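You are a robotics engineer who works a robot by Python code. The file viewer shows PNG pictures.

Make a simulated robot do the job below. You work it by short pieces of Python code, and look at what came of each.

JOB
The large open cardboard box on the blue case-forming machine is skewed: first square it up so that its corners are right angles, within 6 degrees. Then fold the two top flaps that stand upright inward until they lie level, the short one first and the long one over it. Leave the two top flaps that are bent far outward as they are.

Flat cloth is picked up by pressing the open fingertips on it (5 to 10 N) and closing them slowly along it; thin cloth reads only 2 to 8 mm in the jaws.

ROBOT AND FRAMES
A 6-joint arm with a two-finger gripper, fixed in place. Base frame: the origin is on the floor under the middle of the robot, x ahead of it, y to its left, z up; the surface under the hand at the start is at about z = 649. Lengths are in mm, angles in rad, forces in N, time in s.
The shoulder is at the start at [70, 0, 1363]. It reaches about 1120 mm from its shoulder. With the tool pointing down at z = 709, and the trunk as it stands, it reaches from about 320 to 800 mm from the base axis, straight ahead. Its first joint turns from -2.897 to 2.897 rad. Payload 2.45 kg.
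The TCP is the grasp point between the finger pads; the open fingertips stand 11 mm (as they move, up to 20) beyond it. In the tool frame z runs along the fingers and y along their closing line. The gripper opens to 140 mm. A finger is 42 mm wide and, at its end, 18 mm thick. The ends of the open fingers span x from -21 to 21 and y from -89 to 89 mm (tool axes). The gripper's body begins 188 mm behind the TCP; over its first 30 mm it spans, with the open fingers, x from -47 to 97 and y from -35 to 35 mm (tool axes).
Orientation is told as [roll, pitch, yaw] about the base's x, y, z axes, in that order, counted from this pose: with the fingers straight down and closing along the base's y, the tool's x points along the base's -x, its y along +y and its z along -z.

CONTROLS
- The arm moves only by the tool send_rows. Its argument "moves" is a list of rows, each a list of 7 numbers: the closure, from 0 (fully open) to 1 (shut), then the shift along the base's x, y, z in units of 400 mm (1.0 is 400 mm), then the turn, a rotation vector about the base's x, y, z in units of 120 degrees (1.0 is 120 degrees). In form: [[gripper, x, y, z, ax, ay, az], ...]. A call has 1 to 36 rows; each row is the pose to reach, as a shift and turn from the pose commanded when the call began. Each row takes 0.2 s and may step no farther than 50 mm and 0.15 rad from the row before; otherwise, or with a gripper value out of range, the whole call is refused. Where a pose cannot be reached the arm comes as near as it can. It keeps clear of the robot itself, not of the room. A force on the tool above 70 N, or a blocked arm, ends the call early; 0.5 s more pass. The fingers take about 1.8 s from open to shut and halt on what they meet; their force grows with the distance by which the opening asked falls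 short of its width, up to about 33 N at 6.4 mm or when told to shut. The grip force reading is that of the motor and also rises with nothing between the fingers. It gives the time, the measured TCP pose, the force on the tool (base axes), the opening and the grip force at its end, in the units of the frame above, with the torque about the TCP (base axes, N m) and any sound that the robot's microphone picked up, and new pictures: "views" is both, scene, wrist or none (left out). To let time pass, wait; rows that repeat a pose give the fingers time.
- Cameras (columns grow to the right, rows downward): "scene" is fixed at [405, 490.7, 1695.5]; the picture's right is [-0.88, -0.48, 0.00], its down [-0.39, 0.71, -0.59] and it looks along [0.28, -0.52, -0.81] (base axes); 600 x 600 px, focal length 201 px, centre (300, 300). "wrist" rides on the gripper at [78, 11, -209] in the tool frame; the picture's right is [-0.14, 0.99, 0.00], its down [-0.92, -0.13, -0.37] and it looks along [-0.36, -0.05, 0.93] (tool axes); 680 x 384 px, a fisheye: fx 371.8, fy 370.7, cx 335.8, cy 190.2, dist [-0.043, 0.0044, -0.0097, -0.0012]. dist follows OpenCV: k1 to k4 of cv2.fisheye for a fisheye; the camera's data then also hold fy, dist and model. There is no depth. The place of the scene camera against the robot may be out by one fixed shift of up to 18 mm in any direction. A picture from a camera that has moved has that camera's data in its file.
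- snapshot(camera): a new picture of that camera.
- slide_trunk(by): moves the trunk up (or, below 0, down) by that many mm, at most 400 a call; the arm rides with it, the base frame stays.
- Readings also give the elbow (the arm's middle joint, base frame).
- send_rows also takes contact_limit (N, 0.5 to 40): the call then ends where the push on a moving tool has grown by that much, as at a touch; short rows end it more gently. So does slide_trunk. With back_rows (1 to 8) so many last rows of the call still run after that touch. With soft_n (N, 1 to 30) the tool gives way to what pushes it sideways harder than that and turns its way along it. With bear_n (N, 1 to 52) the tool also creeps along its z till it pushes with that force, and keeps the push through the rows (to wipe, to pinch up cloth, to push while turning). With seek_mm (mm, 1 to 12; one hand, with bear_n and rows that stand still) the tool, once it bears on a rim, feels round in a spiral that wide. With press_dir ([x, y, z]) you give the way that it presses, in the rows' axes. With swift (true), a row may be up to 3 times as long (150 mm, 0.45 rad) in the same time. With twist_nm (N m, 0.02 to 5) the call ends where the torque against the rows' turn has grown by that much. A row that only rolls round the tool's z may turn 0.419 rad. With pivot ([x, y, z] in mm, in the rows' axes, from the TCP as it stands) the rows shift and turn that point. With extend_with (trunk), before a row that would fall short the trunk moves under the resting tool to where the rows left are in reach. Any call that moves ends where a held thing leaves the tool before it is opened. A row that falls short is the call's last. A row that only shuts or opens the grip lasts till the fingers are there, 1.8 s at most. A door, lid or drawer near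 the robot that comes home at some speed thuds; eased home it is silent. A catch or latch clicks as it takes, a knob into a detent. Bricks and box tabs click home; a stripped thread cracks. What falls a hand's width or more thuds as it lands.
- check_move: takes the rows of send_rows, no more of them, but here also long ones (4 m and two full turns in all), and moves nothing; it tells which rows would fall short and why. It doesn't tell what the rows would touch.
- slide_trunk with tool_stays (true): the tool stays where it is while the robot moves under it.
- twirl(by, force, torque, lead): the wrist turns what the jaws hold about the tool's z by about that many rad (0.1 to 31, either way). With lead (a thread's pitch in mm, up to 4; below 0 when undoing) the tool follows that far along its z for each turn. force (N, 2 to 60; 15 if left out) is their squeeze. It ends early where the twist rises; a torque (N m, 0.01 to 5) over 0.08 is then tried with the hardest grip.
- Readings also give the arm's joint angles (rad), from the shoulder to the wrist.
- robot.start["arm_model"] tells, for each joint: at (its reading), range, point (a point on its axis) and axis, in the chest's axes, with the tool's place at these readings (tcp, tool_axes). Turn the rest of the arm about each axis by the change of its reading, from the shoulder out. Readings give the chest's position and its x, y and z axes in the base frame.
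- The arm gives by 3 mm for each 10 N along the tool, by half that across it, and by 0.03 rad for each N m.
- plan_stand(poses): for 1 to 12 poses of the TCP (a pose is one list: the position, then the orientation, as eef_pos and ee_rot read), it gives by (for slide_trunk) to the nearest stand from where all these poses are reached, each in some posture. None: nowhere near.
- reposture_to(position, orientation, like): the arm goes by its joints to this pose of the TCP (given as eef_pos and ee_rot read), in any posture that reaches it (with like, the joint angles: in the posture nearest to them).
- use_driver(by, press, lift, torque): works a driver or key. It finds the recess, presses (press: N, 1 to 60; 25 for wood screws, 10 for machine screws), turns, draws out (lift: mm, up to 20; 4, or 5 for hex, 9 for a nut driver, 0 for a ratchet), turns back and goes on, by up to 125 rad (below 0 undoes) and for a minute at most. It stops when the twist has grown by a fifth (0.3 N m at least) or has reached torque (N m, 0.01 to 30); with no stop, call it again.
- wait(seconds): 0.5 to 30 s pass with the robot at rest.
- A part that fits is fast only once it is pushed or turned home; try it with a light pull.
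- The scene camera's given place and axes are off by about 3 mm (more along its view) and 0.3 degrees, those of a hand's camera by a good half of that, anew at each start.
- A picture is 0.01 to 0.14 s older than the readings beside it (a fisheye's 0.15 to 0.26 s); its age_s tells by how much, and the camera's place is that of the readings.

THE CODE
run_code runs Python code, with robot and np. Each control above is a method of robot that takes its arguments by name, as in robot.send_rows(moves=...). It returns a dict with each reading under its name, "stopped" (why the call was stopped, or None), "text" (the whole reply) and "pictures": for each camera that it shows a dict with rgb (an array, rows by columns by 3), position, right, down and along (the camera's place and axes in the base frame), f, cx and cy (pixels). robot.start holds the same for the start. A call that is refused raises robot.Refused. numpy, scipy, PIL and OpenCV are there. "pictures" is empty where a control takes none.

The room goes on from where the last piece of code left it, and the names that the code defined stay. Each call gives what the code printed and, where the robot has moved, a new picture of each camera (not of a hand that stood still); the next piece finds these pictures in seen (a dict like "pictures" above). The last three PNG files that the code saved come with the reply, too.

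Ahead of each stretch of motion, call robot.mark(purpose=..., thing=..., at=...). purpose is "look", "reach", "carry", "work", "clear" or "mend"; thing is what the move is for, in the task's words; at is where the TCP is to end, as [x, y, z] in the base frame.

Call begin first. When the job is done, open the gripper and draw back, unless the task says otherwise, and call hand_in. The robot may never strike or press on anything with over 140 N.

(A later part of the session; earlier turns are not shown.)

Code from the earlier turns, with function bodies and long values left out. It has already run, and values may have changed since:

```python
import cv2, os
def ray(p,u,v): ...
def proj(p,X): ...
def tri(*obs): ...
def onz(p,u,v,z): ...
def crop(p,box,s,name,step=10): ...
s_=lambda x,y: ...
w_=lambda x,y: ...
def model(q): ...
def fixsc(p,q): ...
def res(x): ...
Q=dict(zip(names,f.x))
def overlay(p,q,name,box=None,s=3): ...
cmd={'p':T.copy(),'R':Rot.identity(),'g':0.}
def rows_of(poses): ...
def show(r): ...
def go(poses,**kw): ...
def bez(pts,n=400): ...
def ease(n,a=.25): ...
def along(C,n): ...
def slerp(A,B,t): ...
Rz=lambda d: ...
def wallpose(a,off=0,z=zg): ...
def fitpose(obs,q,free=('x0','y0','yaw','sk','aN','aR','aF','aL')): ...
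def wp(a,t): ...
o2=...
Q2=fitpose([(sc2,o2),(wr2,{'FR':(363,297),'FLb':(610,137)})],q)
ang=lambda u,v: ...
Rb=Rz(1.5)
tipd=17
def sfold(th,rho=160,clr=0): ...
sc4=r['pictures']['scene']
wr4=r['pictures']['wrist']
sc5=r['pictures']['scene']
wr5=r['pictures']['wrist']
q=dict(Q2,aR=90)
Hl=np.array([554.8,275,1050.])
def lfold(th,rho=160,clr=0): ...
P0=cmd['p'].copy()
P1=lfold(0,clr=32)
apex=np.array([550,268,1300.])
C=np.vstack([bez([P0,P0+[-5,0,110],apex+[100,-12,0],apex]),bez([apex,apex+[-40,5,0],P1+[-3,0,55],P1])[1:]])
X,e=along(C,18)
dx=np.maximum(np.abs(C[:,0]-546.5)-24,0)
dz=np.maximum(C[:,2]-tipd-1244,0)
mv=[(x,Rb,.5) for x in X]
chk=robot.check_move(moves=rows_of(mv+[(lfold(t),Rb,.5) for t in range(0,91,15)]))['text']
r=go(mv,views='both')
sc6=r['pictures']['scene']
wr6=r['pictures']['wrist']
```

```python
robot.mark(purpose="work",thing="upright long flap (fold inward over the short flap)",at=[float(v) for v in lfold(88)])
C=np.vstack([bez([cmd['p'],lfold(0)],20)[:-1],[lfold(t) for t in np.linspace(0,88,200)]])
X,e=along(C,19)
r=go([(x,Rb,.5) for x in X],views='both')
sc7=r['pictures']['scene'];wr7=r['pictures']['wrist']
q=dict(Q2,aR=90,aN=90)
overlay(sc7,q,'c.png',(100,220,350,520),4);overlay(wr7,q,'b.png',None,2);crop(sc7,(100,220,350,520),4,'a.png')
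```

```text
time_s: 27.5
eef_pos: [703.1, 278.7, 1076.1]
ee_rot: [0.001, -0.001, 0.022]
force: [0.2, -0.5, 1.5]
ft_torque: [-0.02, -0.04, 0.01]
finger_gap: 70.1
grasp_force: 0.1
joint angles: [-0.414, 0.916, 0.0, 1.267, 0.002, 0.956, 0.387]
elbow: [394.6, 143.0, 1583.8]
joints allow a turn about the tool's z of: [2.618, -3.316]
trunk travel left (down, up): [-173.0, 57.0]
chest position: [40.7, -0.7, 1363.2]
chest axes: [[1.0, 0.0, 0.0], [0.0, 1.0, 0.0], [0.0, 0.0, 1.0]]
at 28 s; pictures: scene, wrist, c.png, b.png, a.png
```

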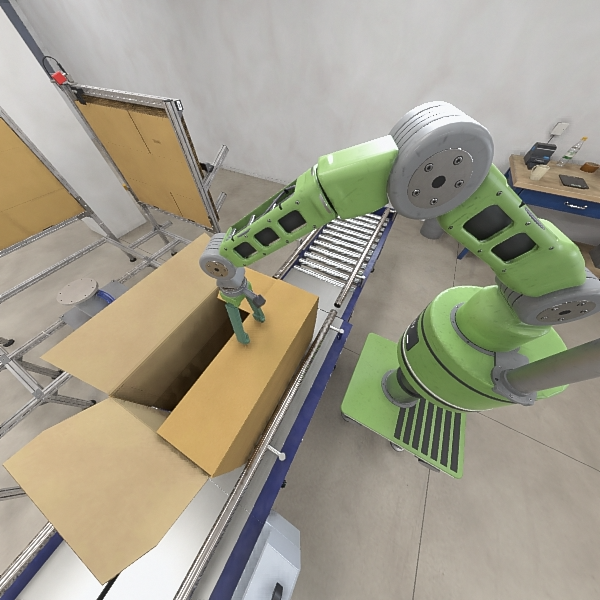

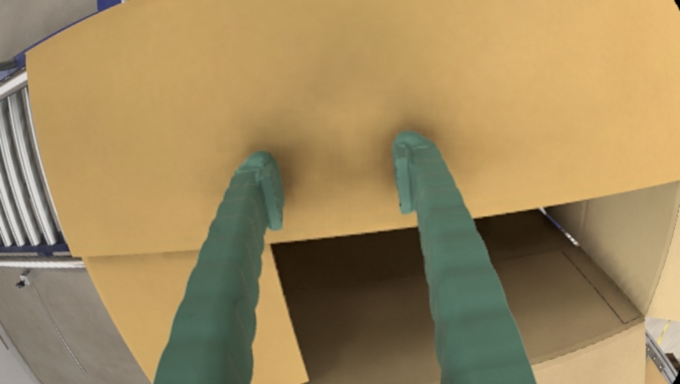

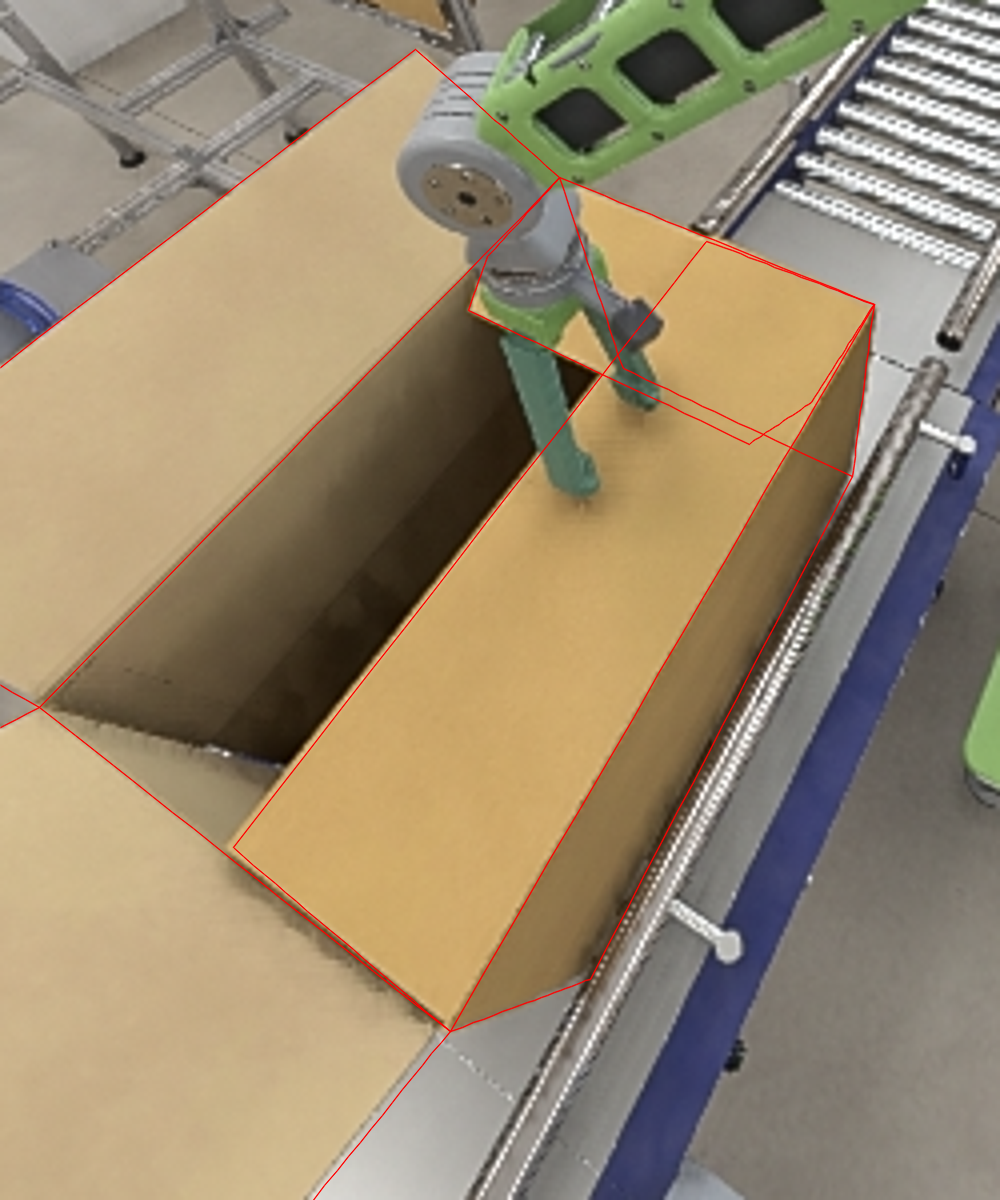

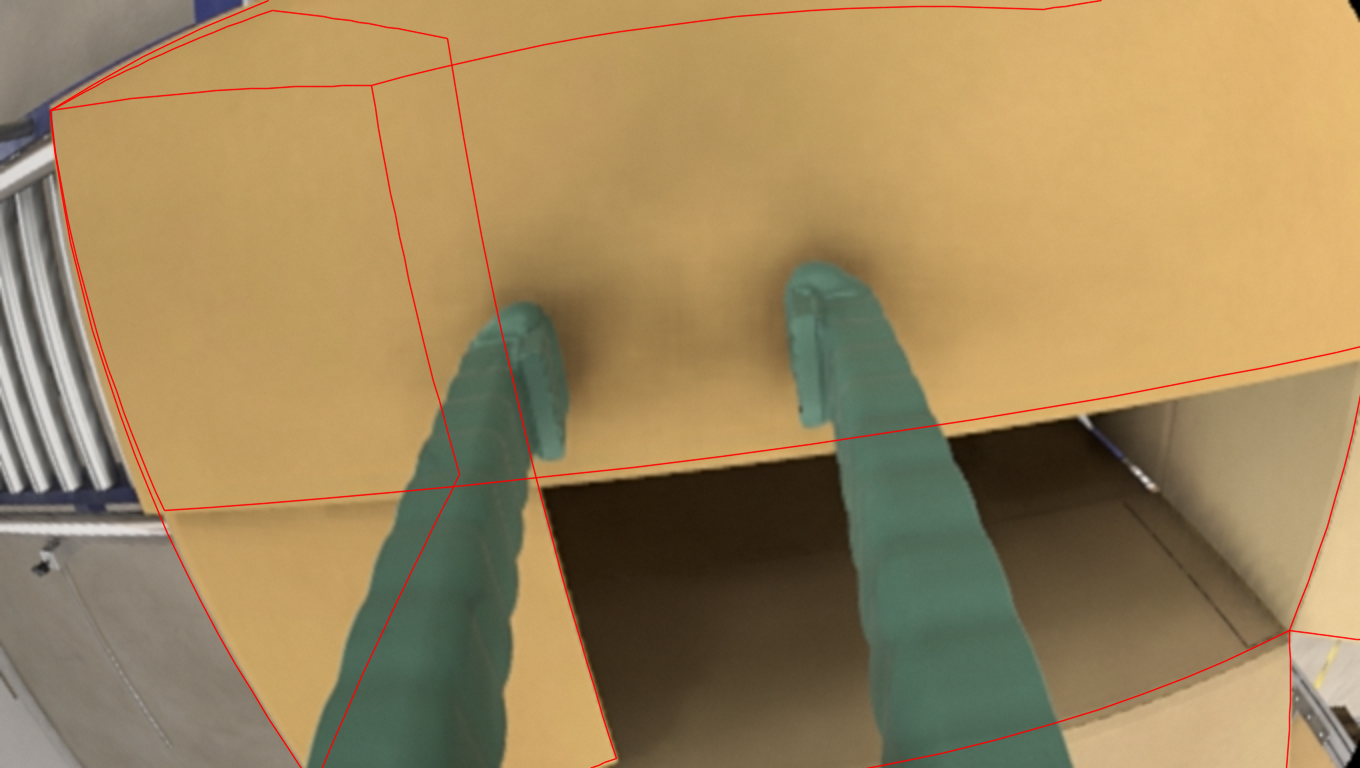

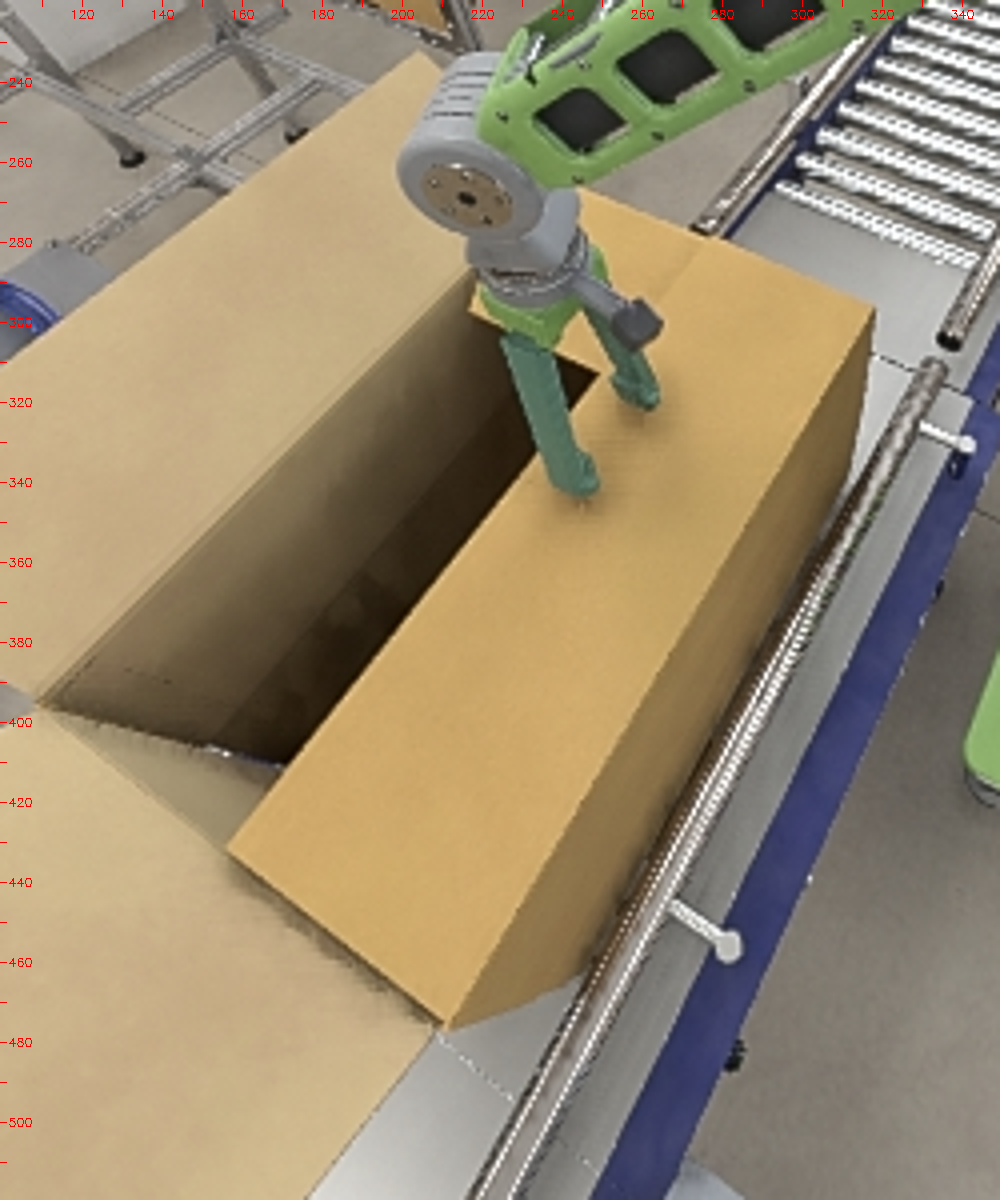

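```python
o7={'Nt1':(156,431.7),'Nt0':(276,278.5),'NR':(318,296.5),'NL':(212.3,477.5),'Rt1':(216.5,297),'FL':(109,396.3),'Ft1':(39.7,357.2),'Lt0':(102.7,584.3)}
Q7=fitpose([(sc7,o7),(wr7,{'Nt0':(71.5,256.5),'NR':(25.5,53),'Rt1':(308,382),'FL':(645,317)})],q)
print(tri((fixsc(sc7,Q),276,278.5),(wr7,71.5,256.5)),tri((fixsc(sc7,Q),318,296.5),(wr7,25.5,53)),tri((fixsc(sc7,Q),216.5,297),(wr7,308,382)))
```

```text
{'x0': 557.6, 'y0': 26.1, 'yaw': 1.0, 'sk': 0.6, 'aN': 86.5, 'aR': 87.8, 'aF': -51.1, 'aL': -49.7} 
res [-0.6 -1.3  0.9 -0.5  0.7 -0.5 -0.7 -0.5  0.1 -0.4 -0.4  0.2 -0.  -0.2 -0.  -0.   1.4  1.2 -1.2 -1.4 -0.2 -0.1 -0.7 -1.7]
(array([ 740.7,   49.9, 1077.2]), [1.2, 1.2]) (array([ 559.4,   29.3, 1050.4]), [0.8, 0.8]) (array([ 905.7,  229.3, 1057.3]), [0.9, 0.9])
at 28 s; pictures: none, as the robot has not moved
```

```python
P0=cmd['p'].copy()
robot.mark(purpose="work",thing="upright long flap (fold inward over the short flap)",at=[float(v) for v in P0-[0,0,3]])
r=go([(P0-[0,0,d],Rb,.5) for d in(1.5,3)],views='both')
sc8=r['pictures']['scene'];wr8=r['pictures']['wrist']
overlay(sc8,q,'c.png',(100,220,350,520),4)
```

```text
time_s: 28.3
eef_pos: [703.9, 278.0, 1073.8]
ee_rot: [0.001, -0.001, 0.022]
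force: [-0.9, 1.0, 0.2]
ft_torque: [-0.06, 0.01, -0.02]
finger_gap: 70.1
grasp_force: 0.0
joint angles: [-0.414, 0.92, 0.0, 1.269, 0.002, 0.951, 0.387]
elbow: [394.1, 143.5, 1581.3]
joints allow a turn about the tool's z of: [2.618, -3.316]
trunk travel left (down, up): [-173.0, 57.0]
chest position: [40.7, -0.7, 1363.2]
chest axes: [[1.0, 0.0, 0.0], [0.0, 1.0, 0.0], [0.0, 0.0, 1.0]]
at 28 s; pictures: scene, wrist, c.png
```

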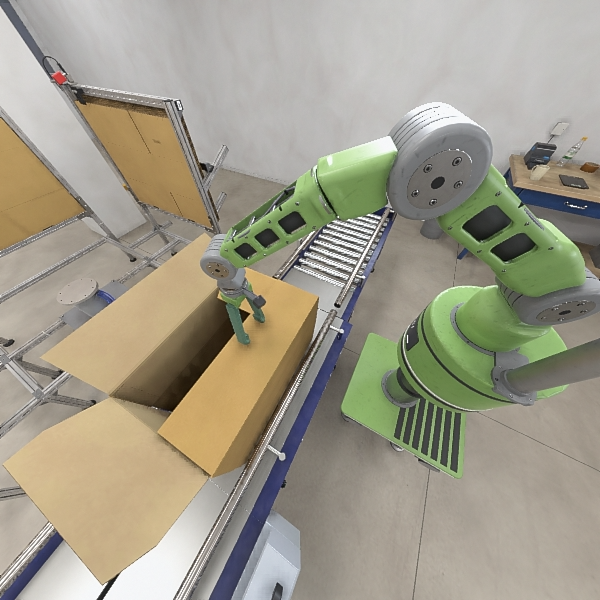

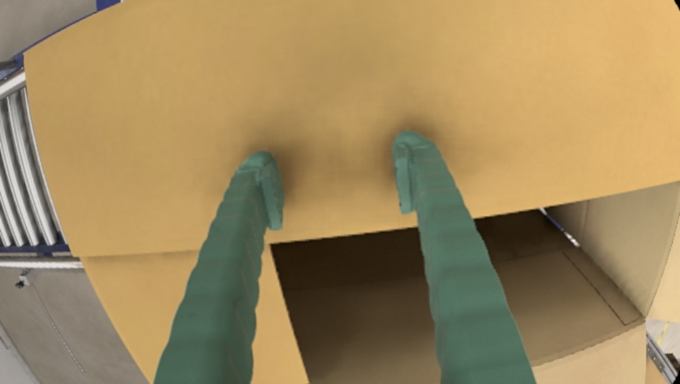

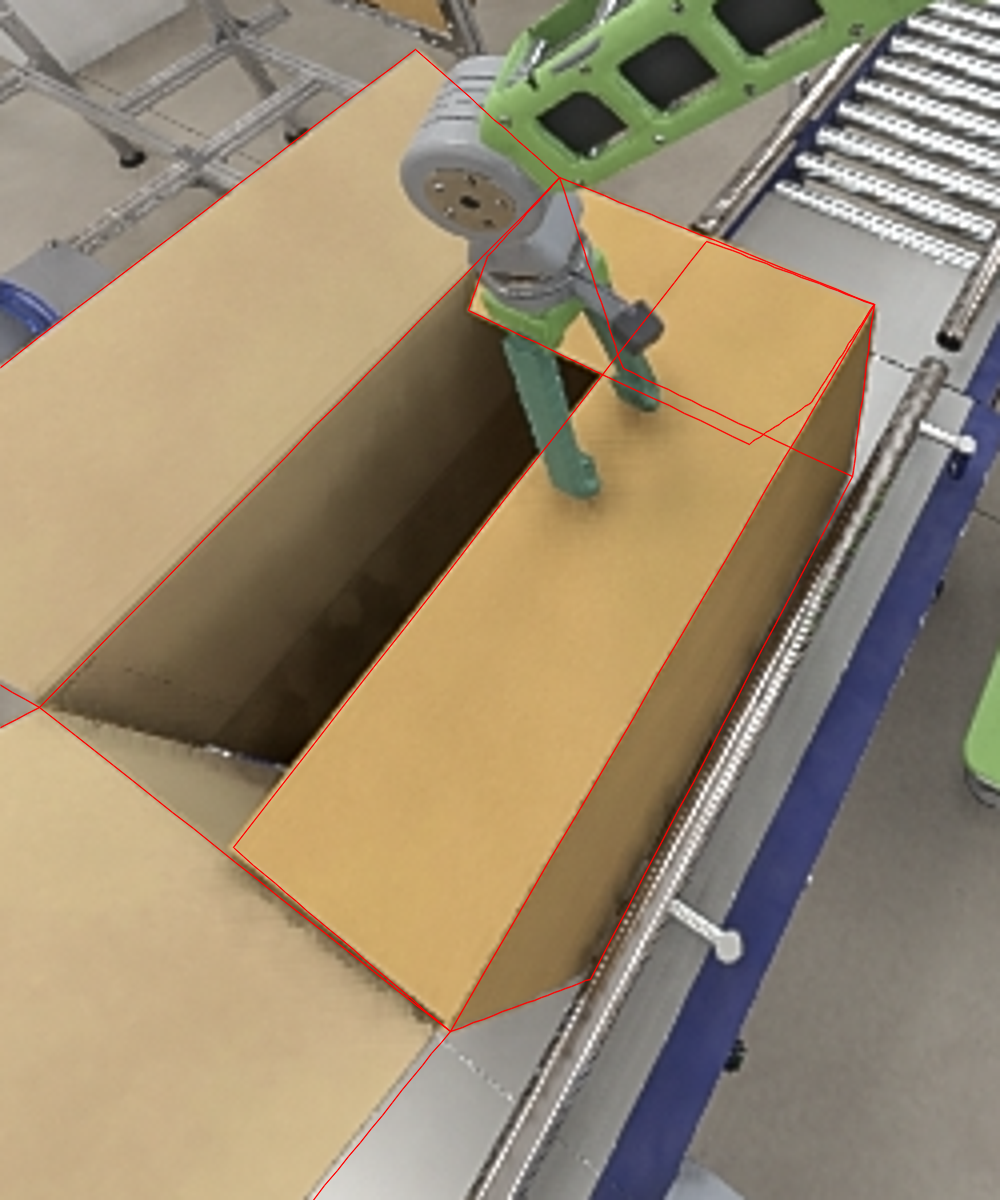

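```python
P0=cmd['p'].copy();P1=np.array([560,120,1330.])
X,e=along(bez([P0,P0+[0,0,170],P1]),13)
robot.mark(purpose="clear",thing="cardboard box",at=[float(v) for v in P1])
r=go([(x,Rb,.5*(1-min(1,t*1.6))) for x,t in zip(X,e)],views='both')
sc9=r['pictures']['scene'];wr9=r['pictures']['wrist']
overlay(sc9,q,'c.png',(0,180,400,600),3);overlay(wr9,q,'b.png',None,2);crop(wr9,(0,0,680,384),2.5,'a.png',20)
```

```text
time_s: 31.4
eef_pos: [561.8, 120.2, 1331.0]
ee_rot: [-0.001, -0.002, 0.028]
force: [0.8, -0.7, 0.5]
ft_torque: [0.01, 0.01, 0.01]
finger_gap: 139.8
grasp_force: 0.0
joint angles: [-0.239, 0.229, 0.0, 1.73, 0.0, 1.18, 0.213]
elbow: [199.6, 32.1, 1760.8]
joints allow a turn about the tool's z of: [2.793, -3.142]
trunk travel left (down, up): [-173.0, 57.0]
chest position: [40.9, -0.7, 1363.1]
chest axes: [[1.0, 0.0, -0.0002], [0.0, 1.0, 0.0], [0.0002, 0.0, 1.0]]
at 31 s; pictures: scene, wrist, c.png, b.png, a.png
```

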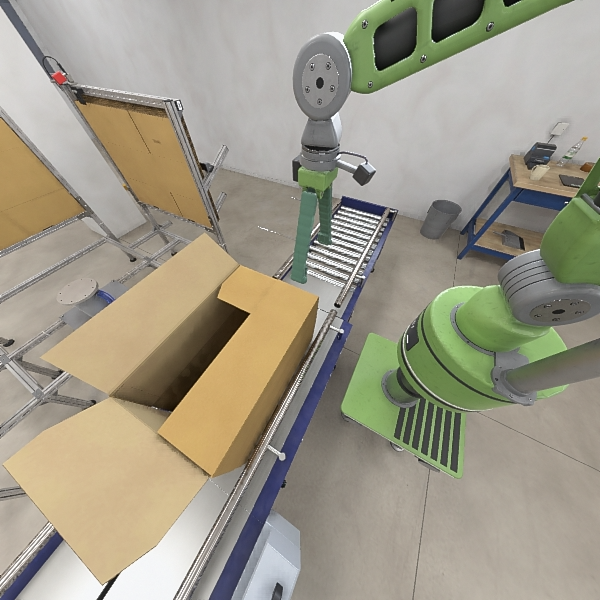

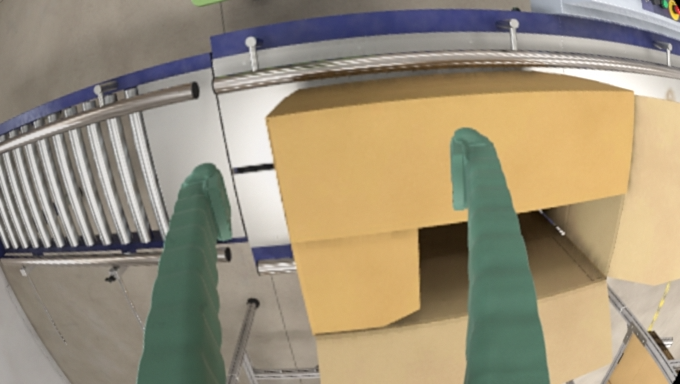

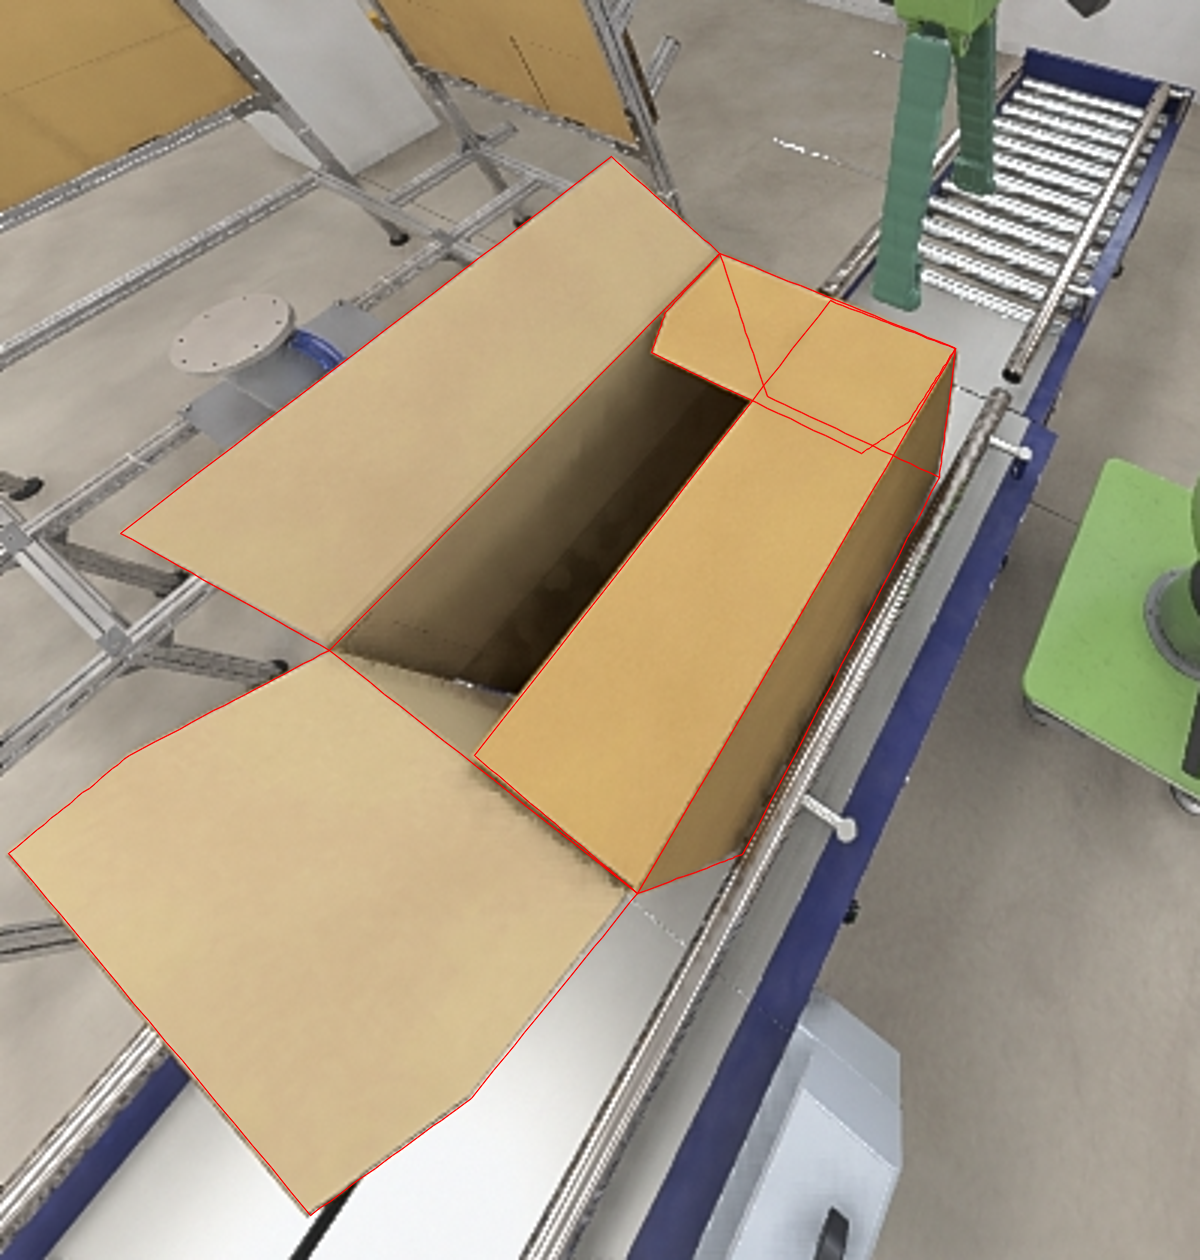

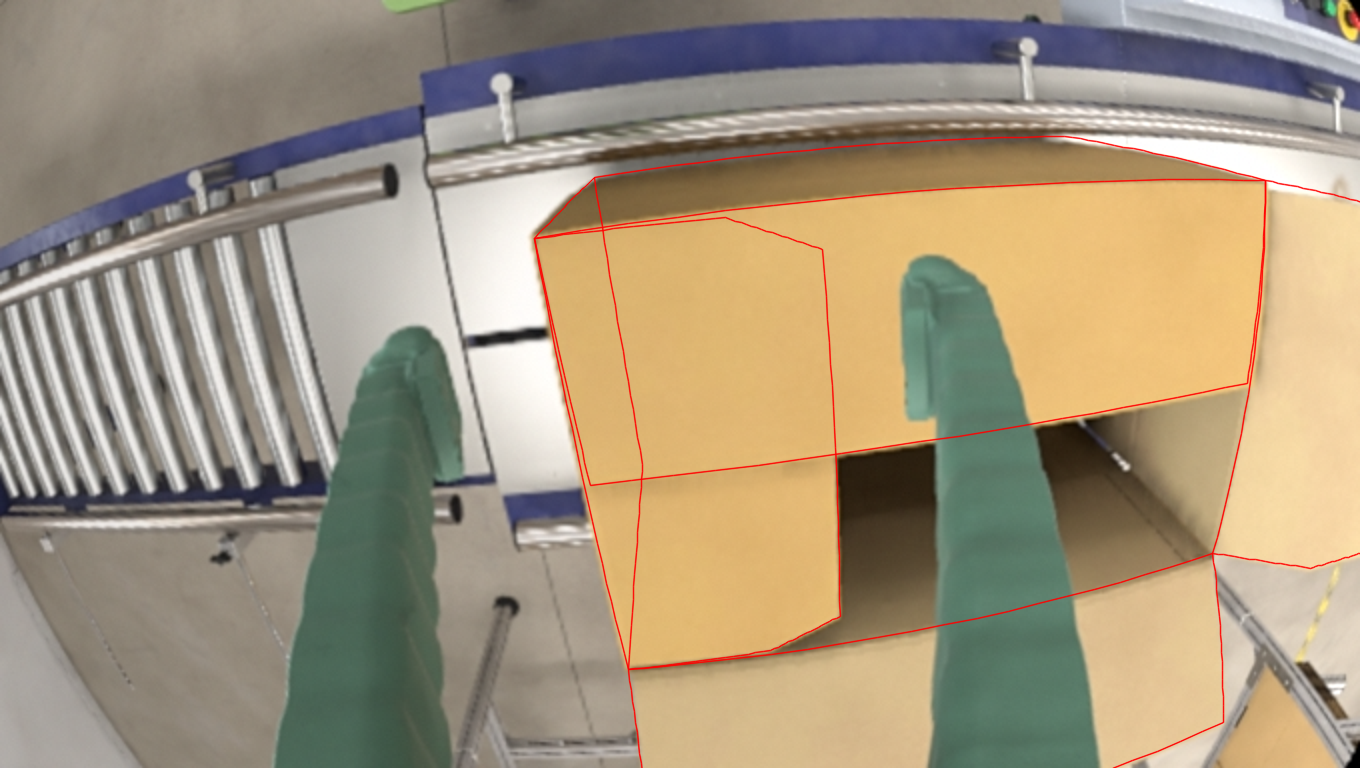

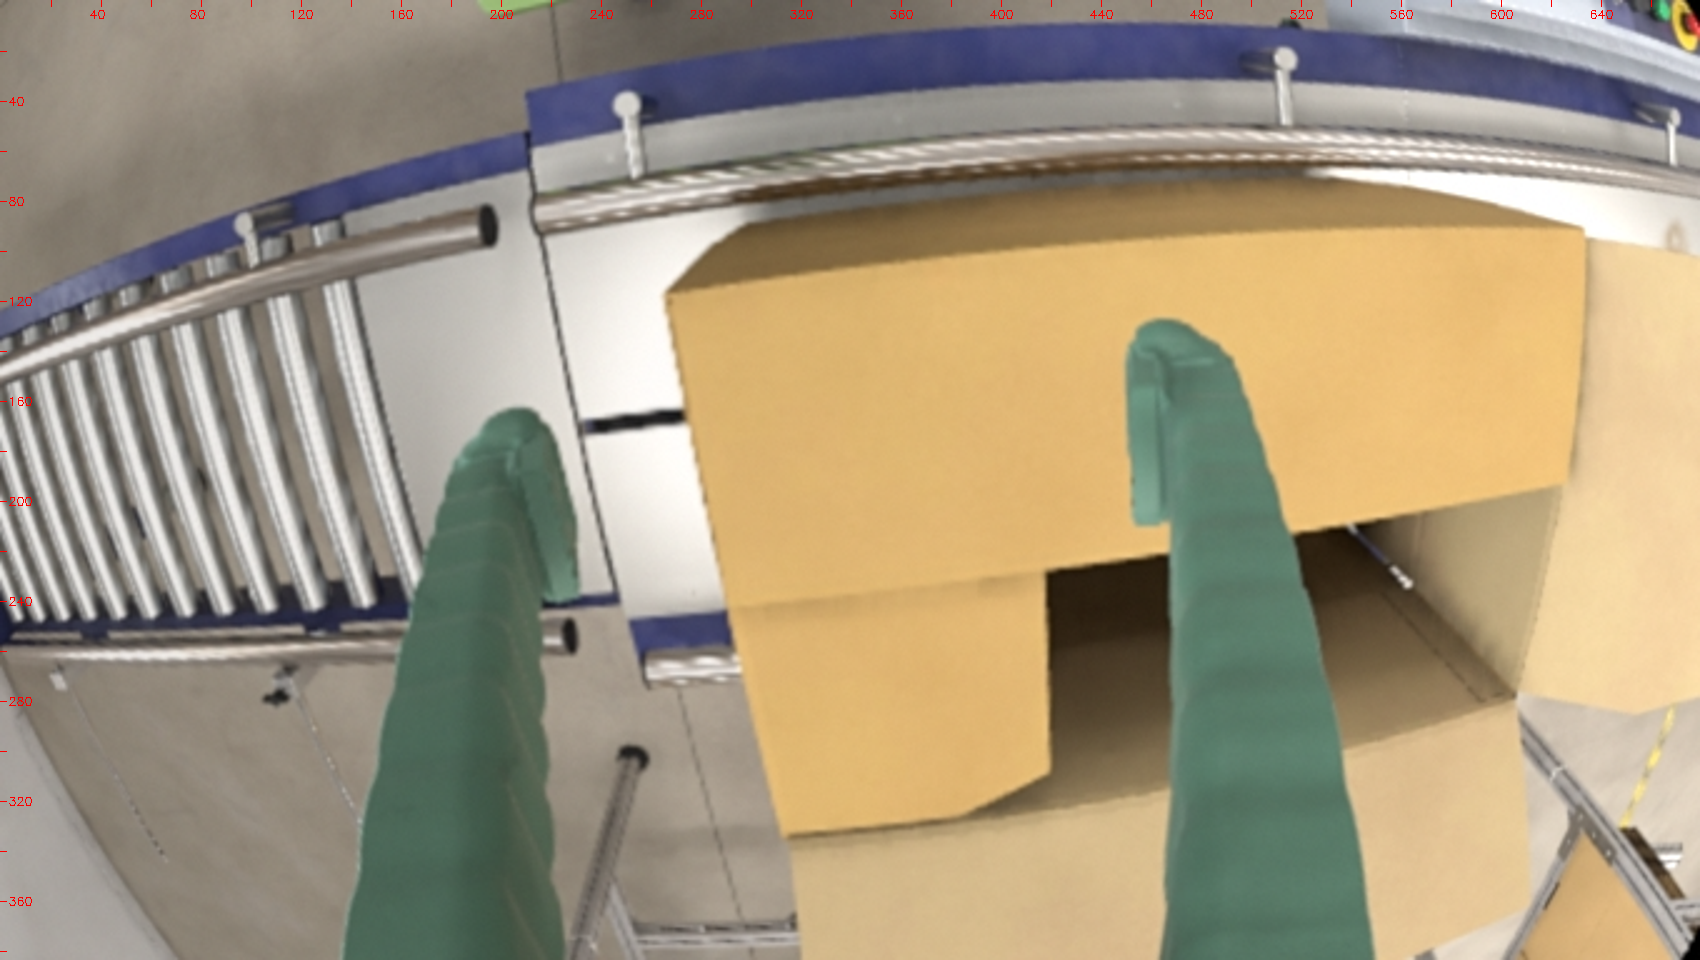

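```python
ow9={'NR':(266.5,117.5),'NL':(633.5,91),'FL':(606.5,278),'FR':(313.5,334),'Nt1':(626.3,192.3),'Nt0':(290.5,242.5),'Rt1':(419.5,308)}
c=[onz(wr9,*ow9[k],1051) for k in('NR','NL','FL','FR')]
print([round(ang(c[i-1]-c[i],c[(i+1)%4]-c[i]),1) for i in range(4)])
Q9=fitpose([(wr9,ow9),(sc9,{k:o2[k] for k in('Ft0','Ft1','FR','FL','Lt0','Lt1','NL')})],q)
robot.wait(seconds=2)
w=robot.snapshot(camera='wrist')['pictures']['wrist']
g0,g1=[cv2.cvtColor(p['rgb'],cv2.COLOR_RGB2GRAY) for p in(wr9,w)]
pts=np.float32([[419.5,308],[418,228],[626,192],[266.5,117.5]]).reshape(-1,1,2)
print(cv2.calcOpticalFlowPyrLK(g0,g1,pts,None)[0].reshape(-1,2)-pts.reshape(-1,2))
```

```text
[np.float64(89.7), np.float64(90.4), np.float64(89.3), np.float64(90.6)]
{'x0': 557.6, 'y0': 25.7, 'yaw': 1.1, 'sk': 0.4, 'aN': 87.2, 'aR': 88.6, 'aF': -49.9, 'aL': -50.4} 
res [-0.5 -0.9 -1.3 -0.7 -0.7 -1.5 -0.3 -0.9 -1.1  1.1  2.2  1.   0.4 -0.1 -0.4 -0.2  0.  -0.5  0.3 -0.1  0.2 -0.2  0.3  0.3 -0.5 -0.2 -0.7 -1. ]
[[ 0.4  0.3]
 [ 0.7 -0.1]
 [ 0.  49. ]
 [-0.1  0.7]]
at 33 s; pictures: scene, wrist
```

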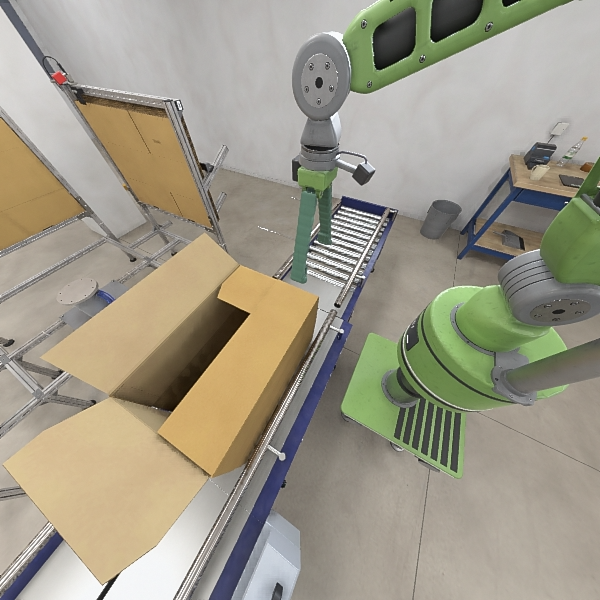

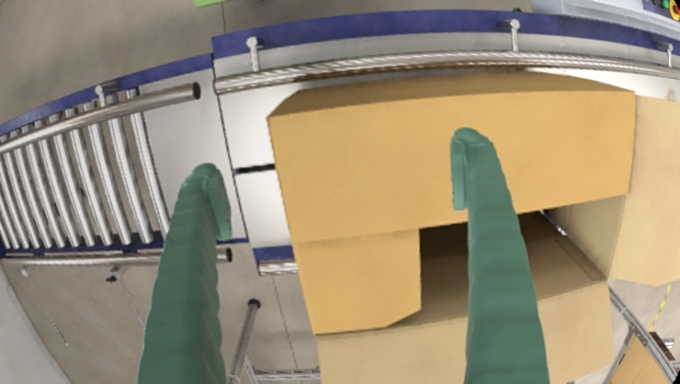

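Request:
hand_in()

```text
Handed in.
```

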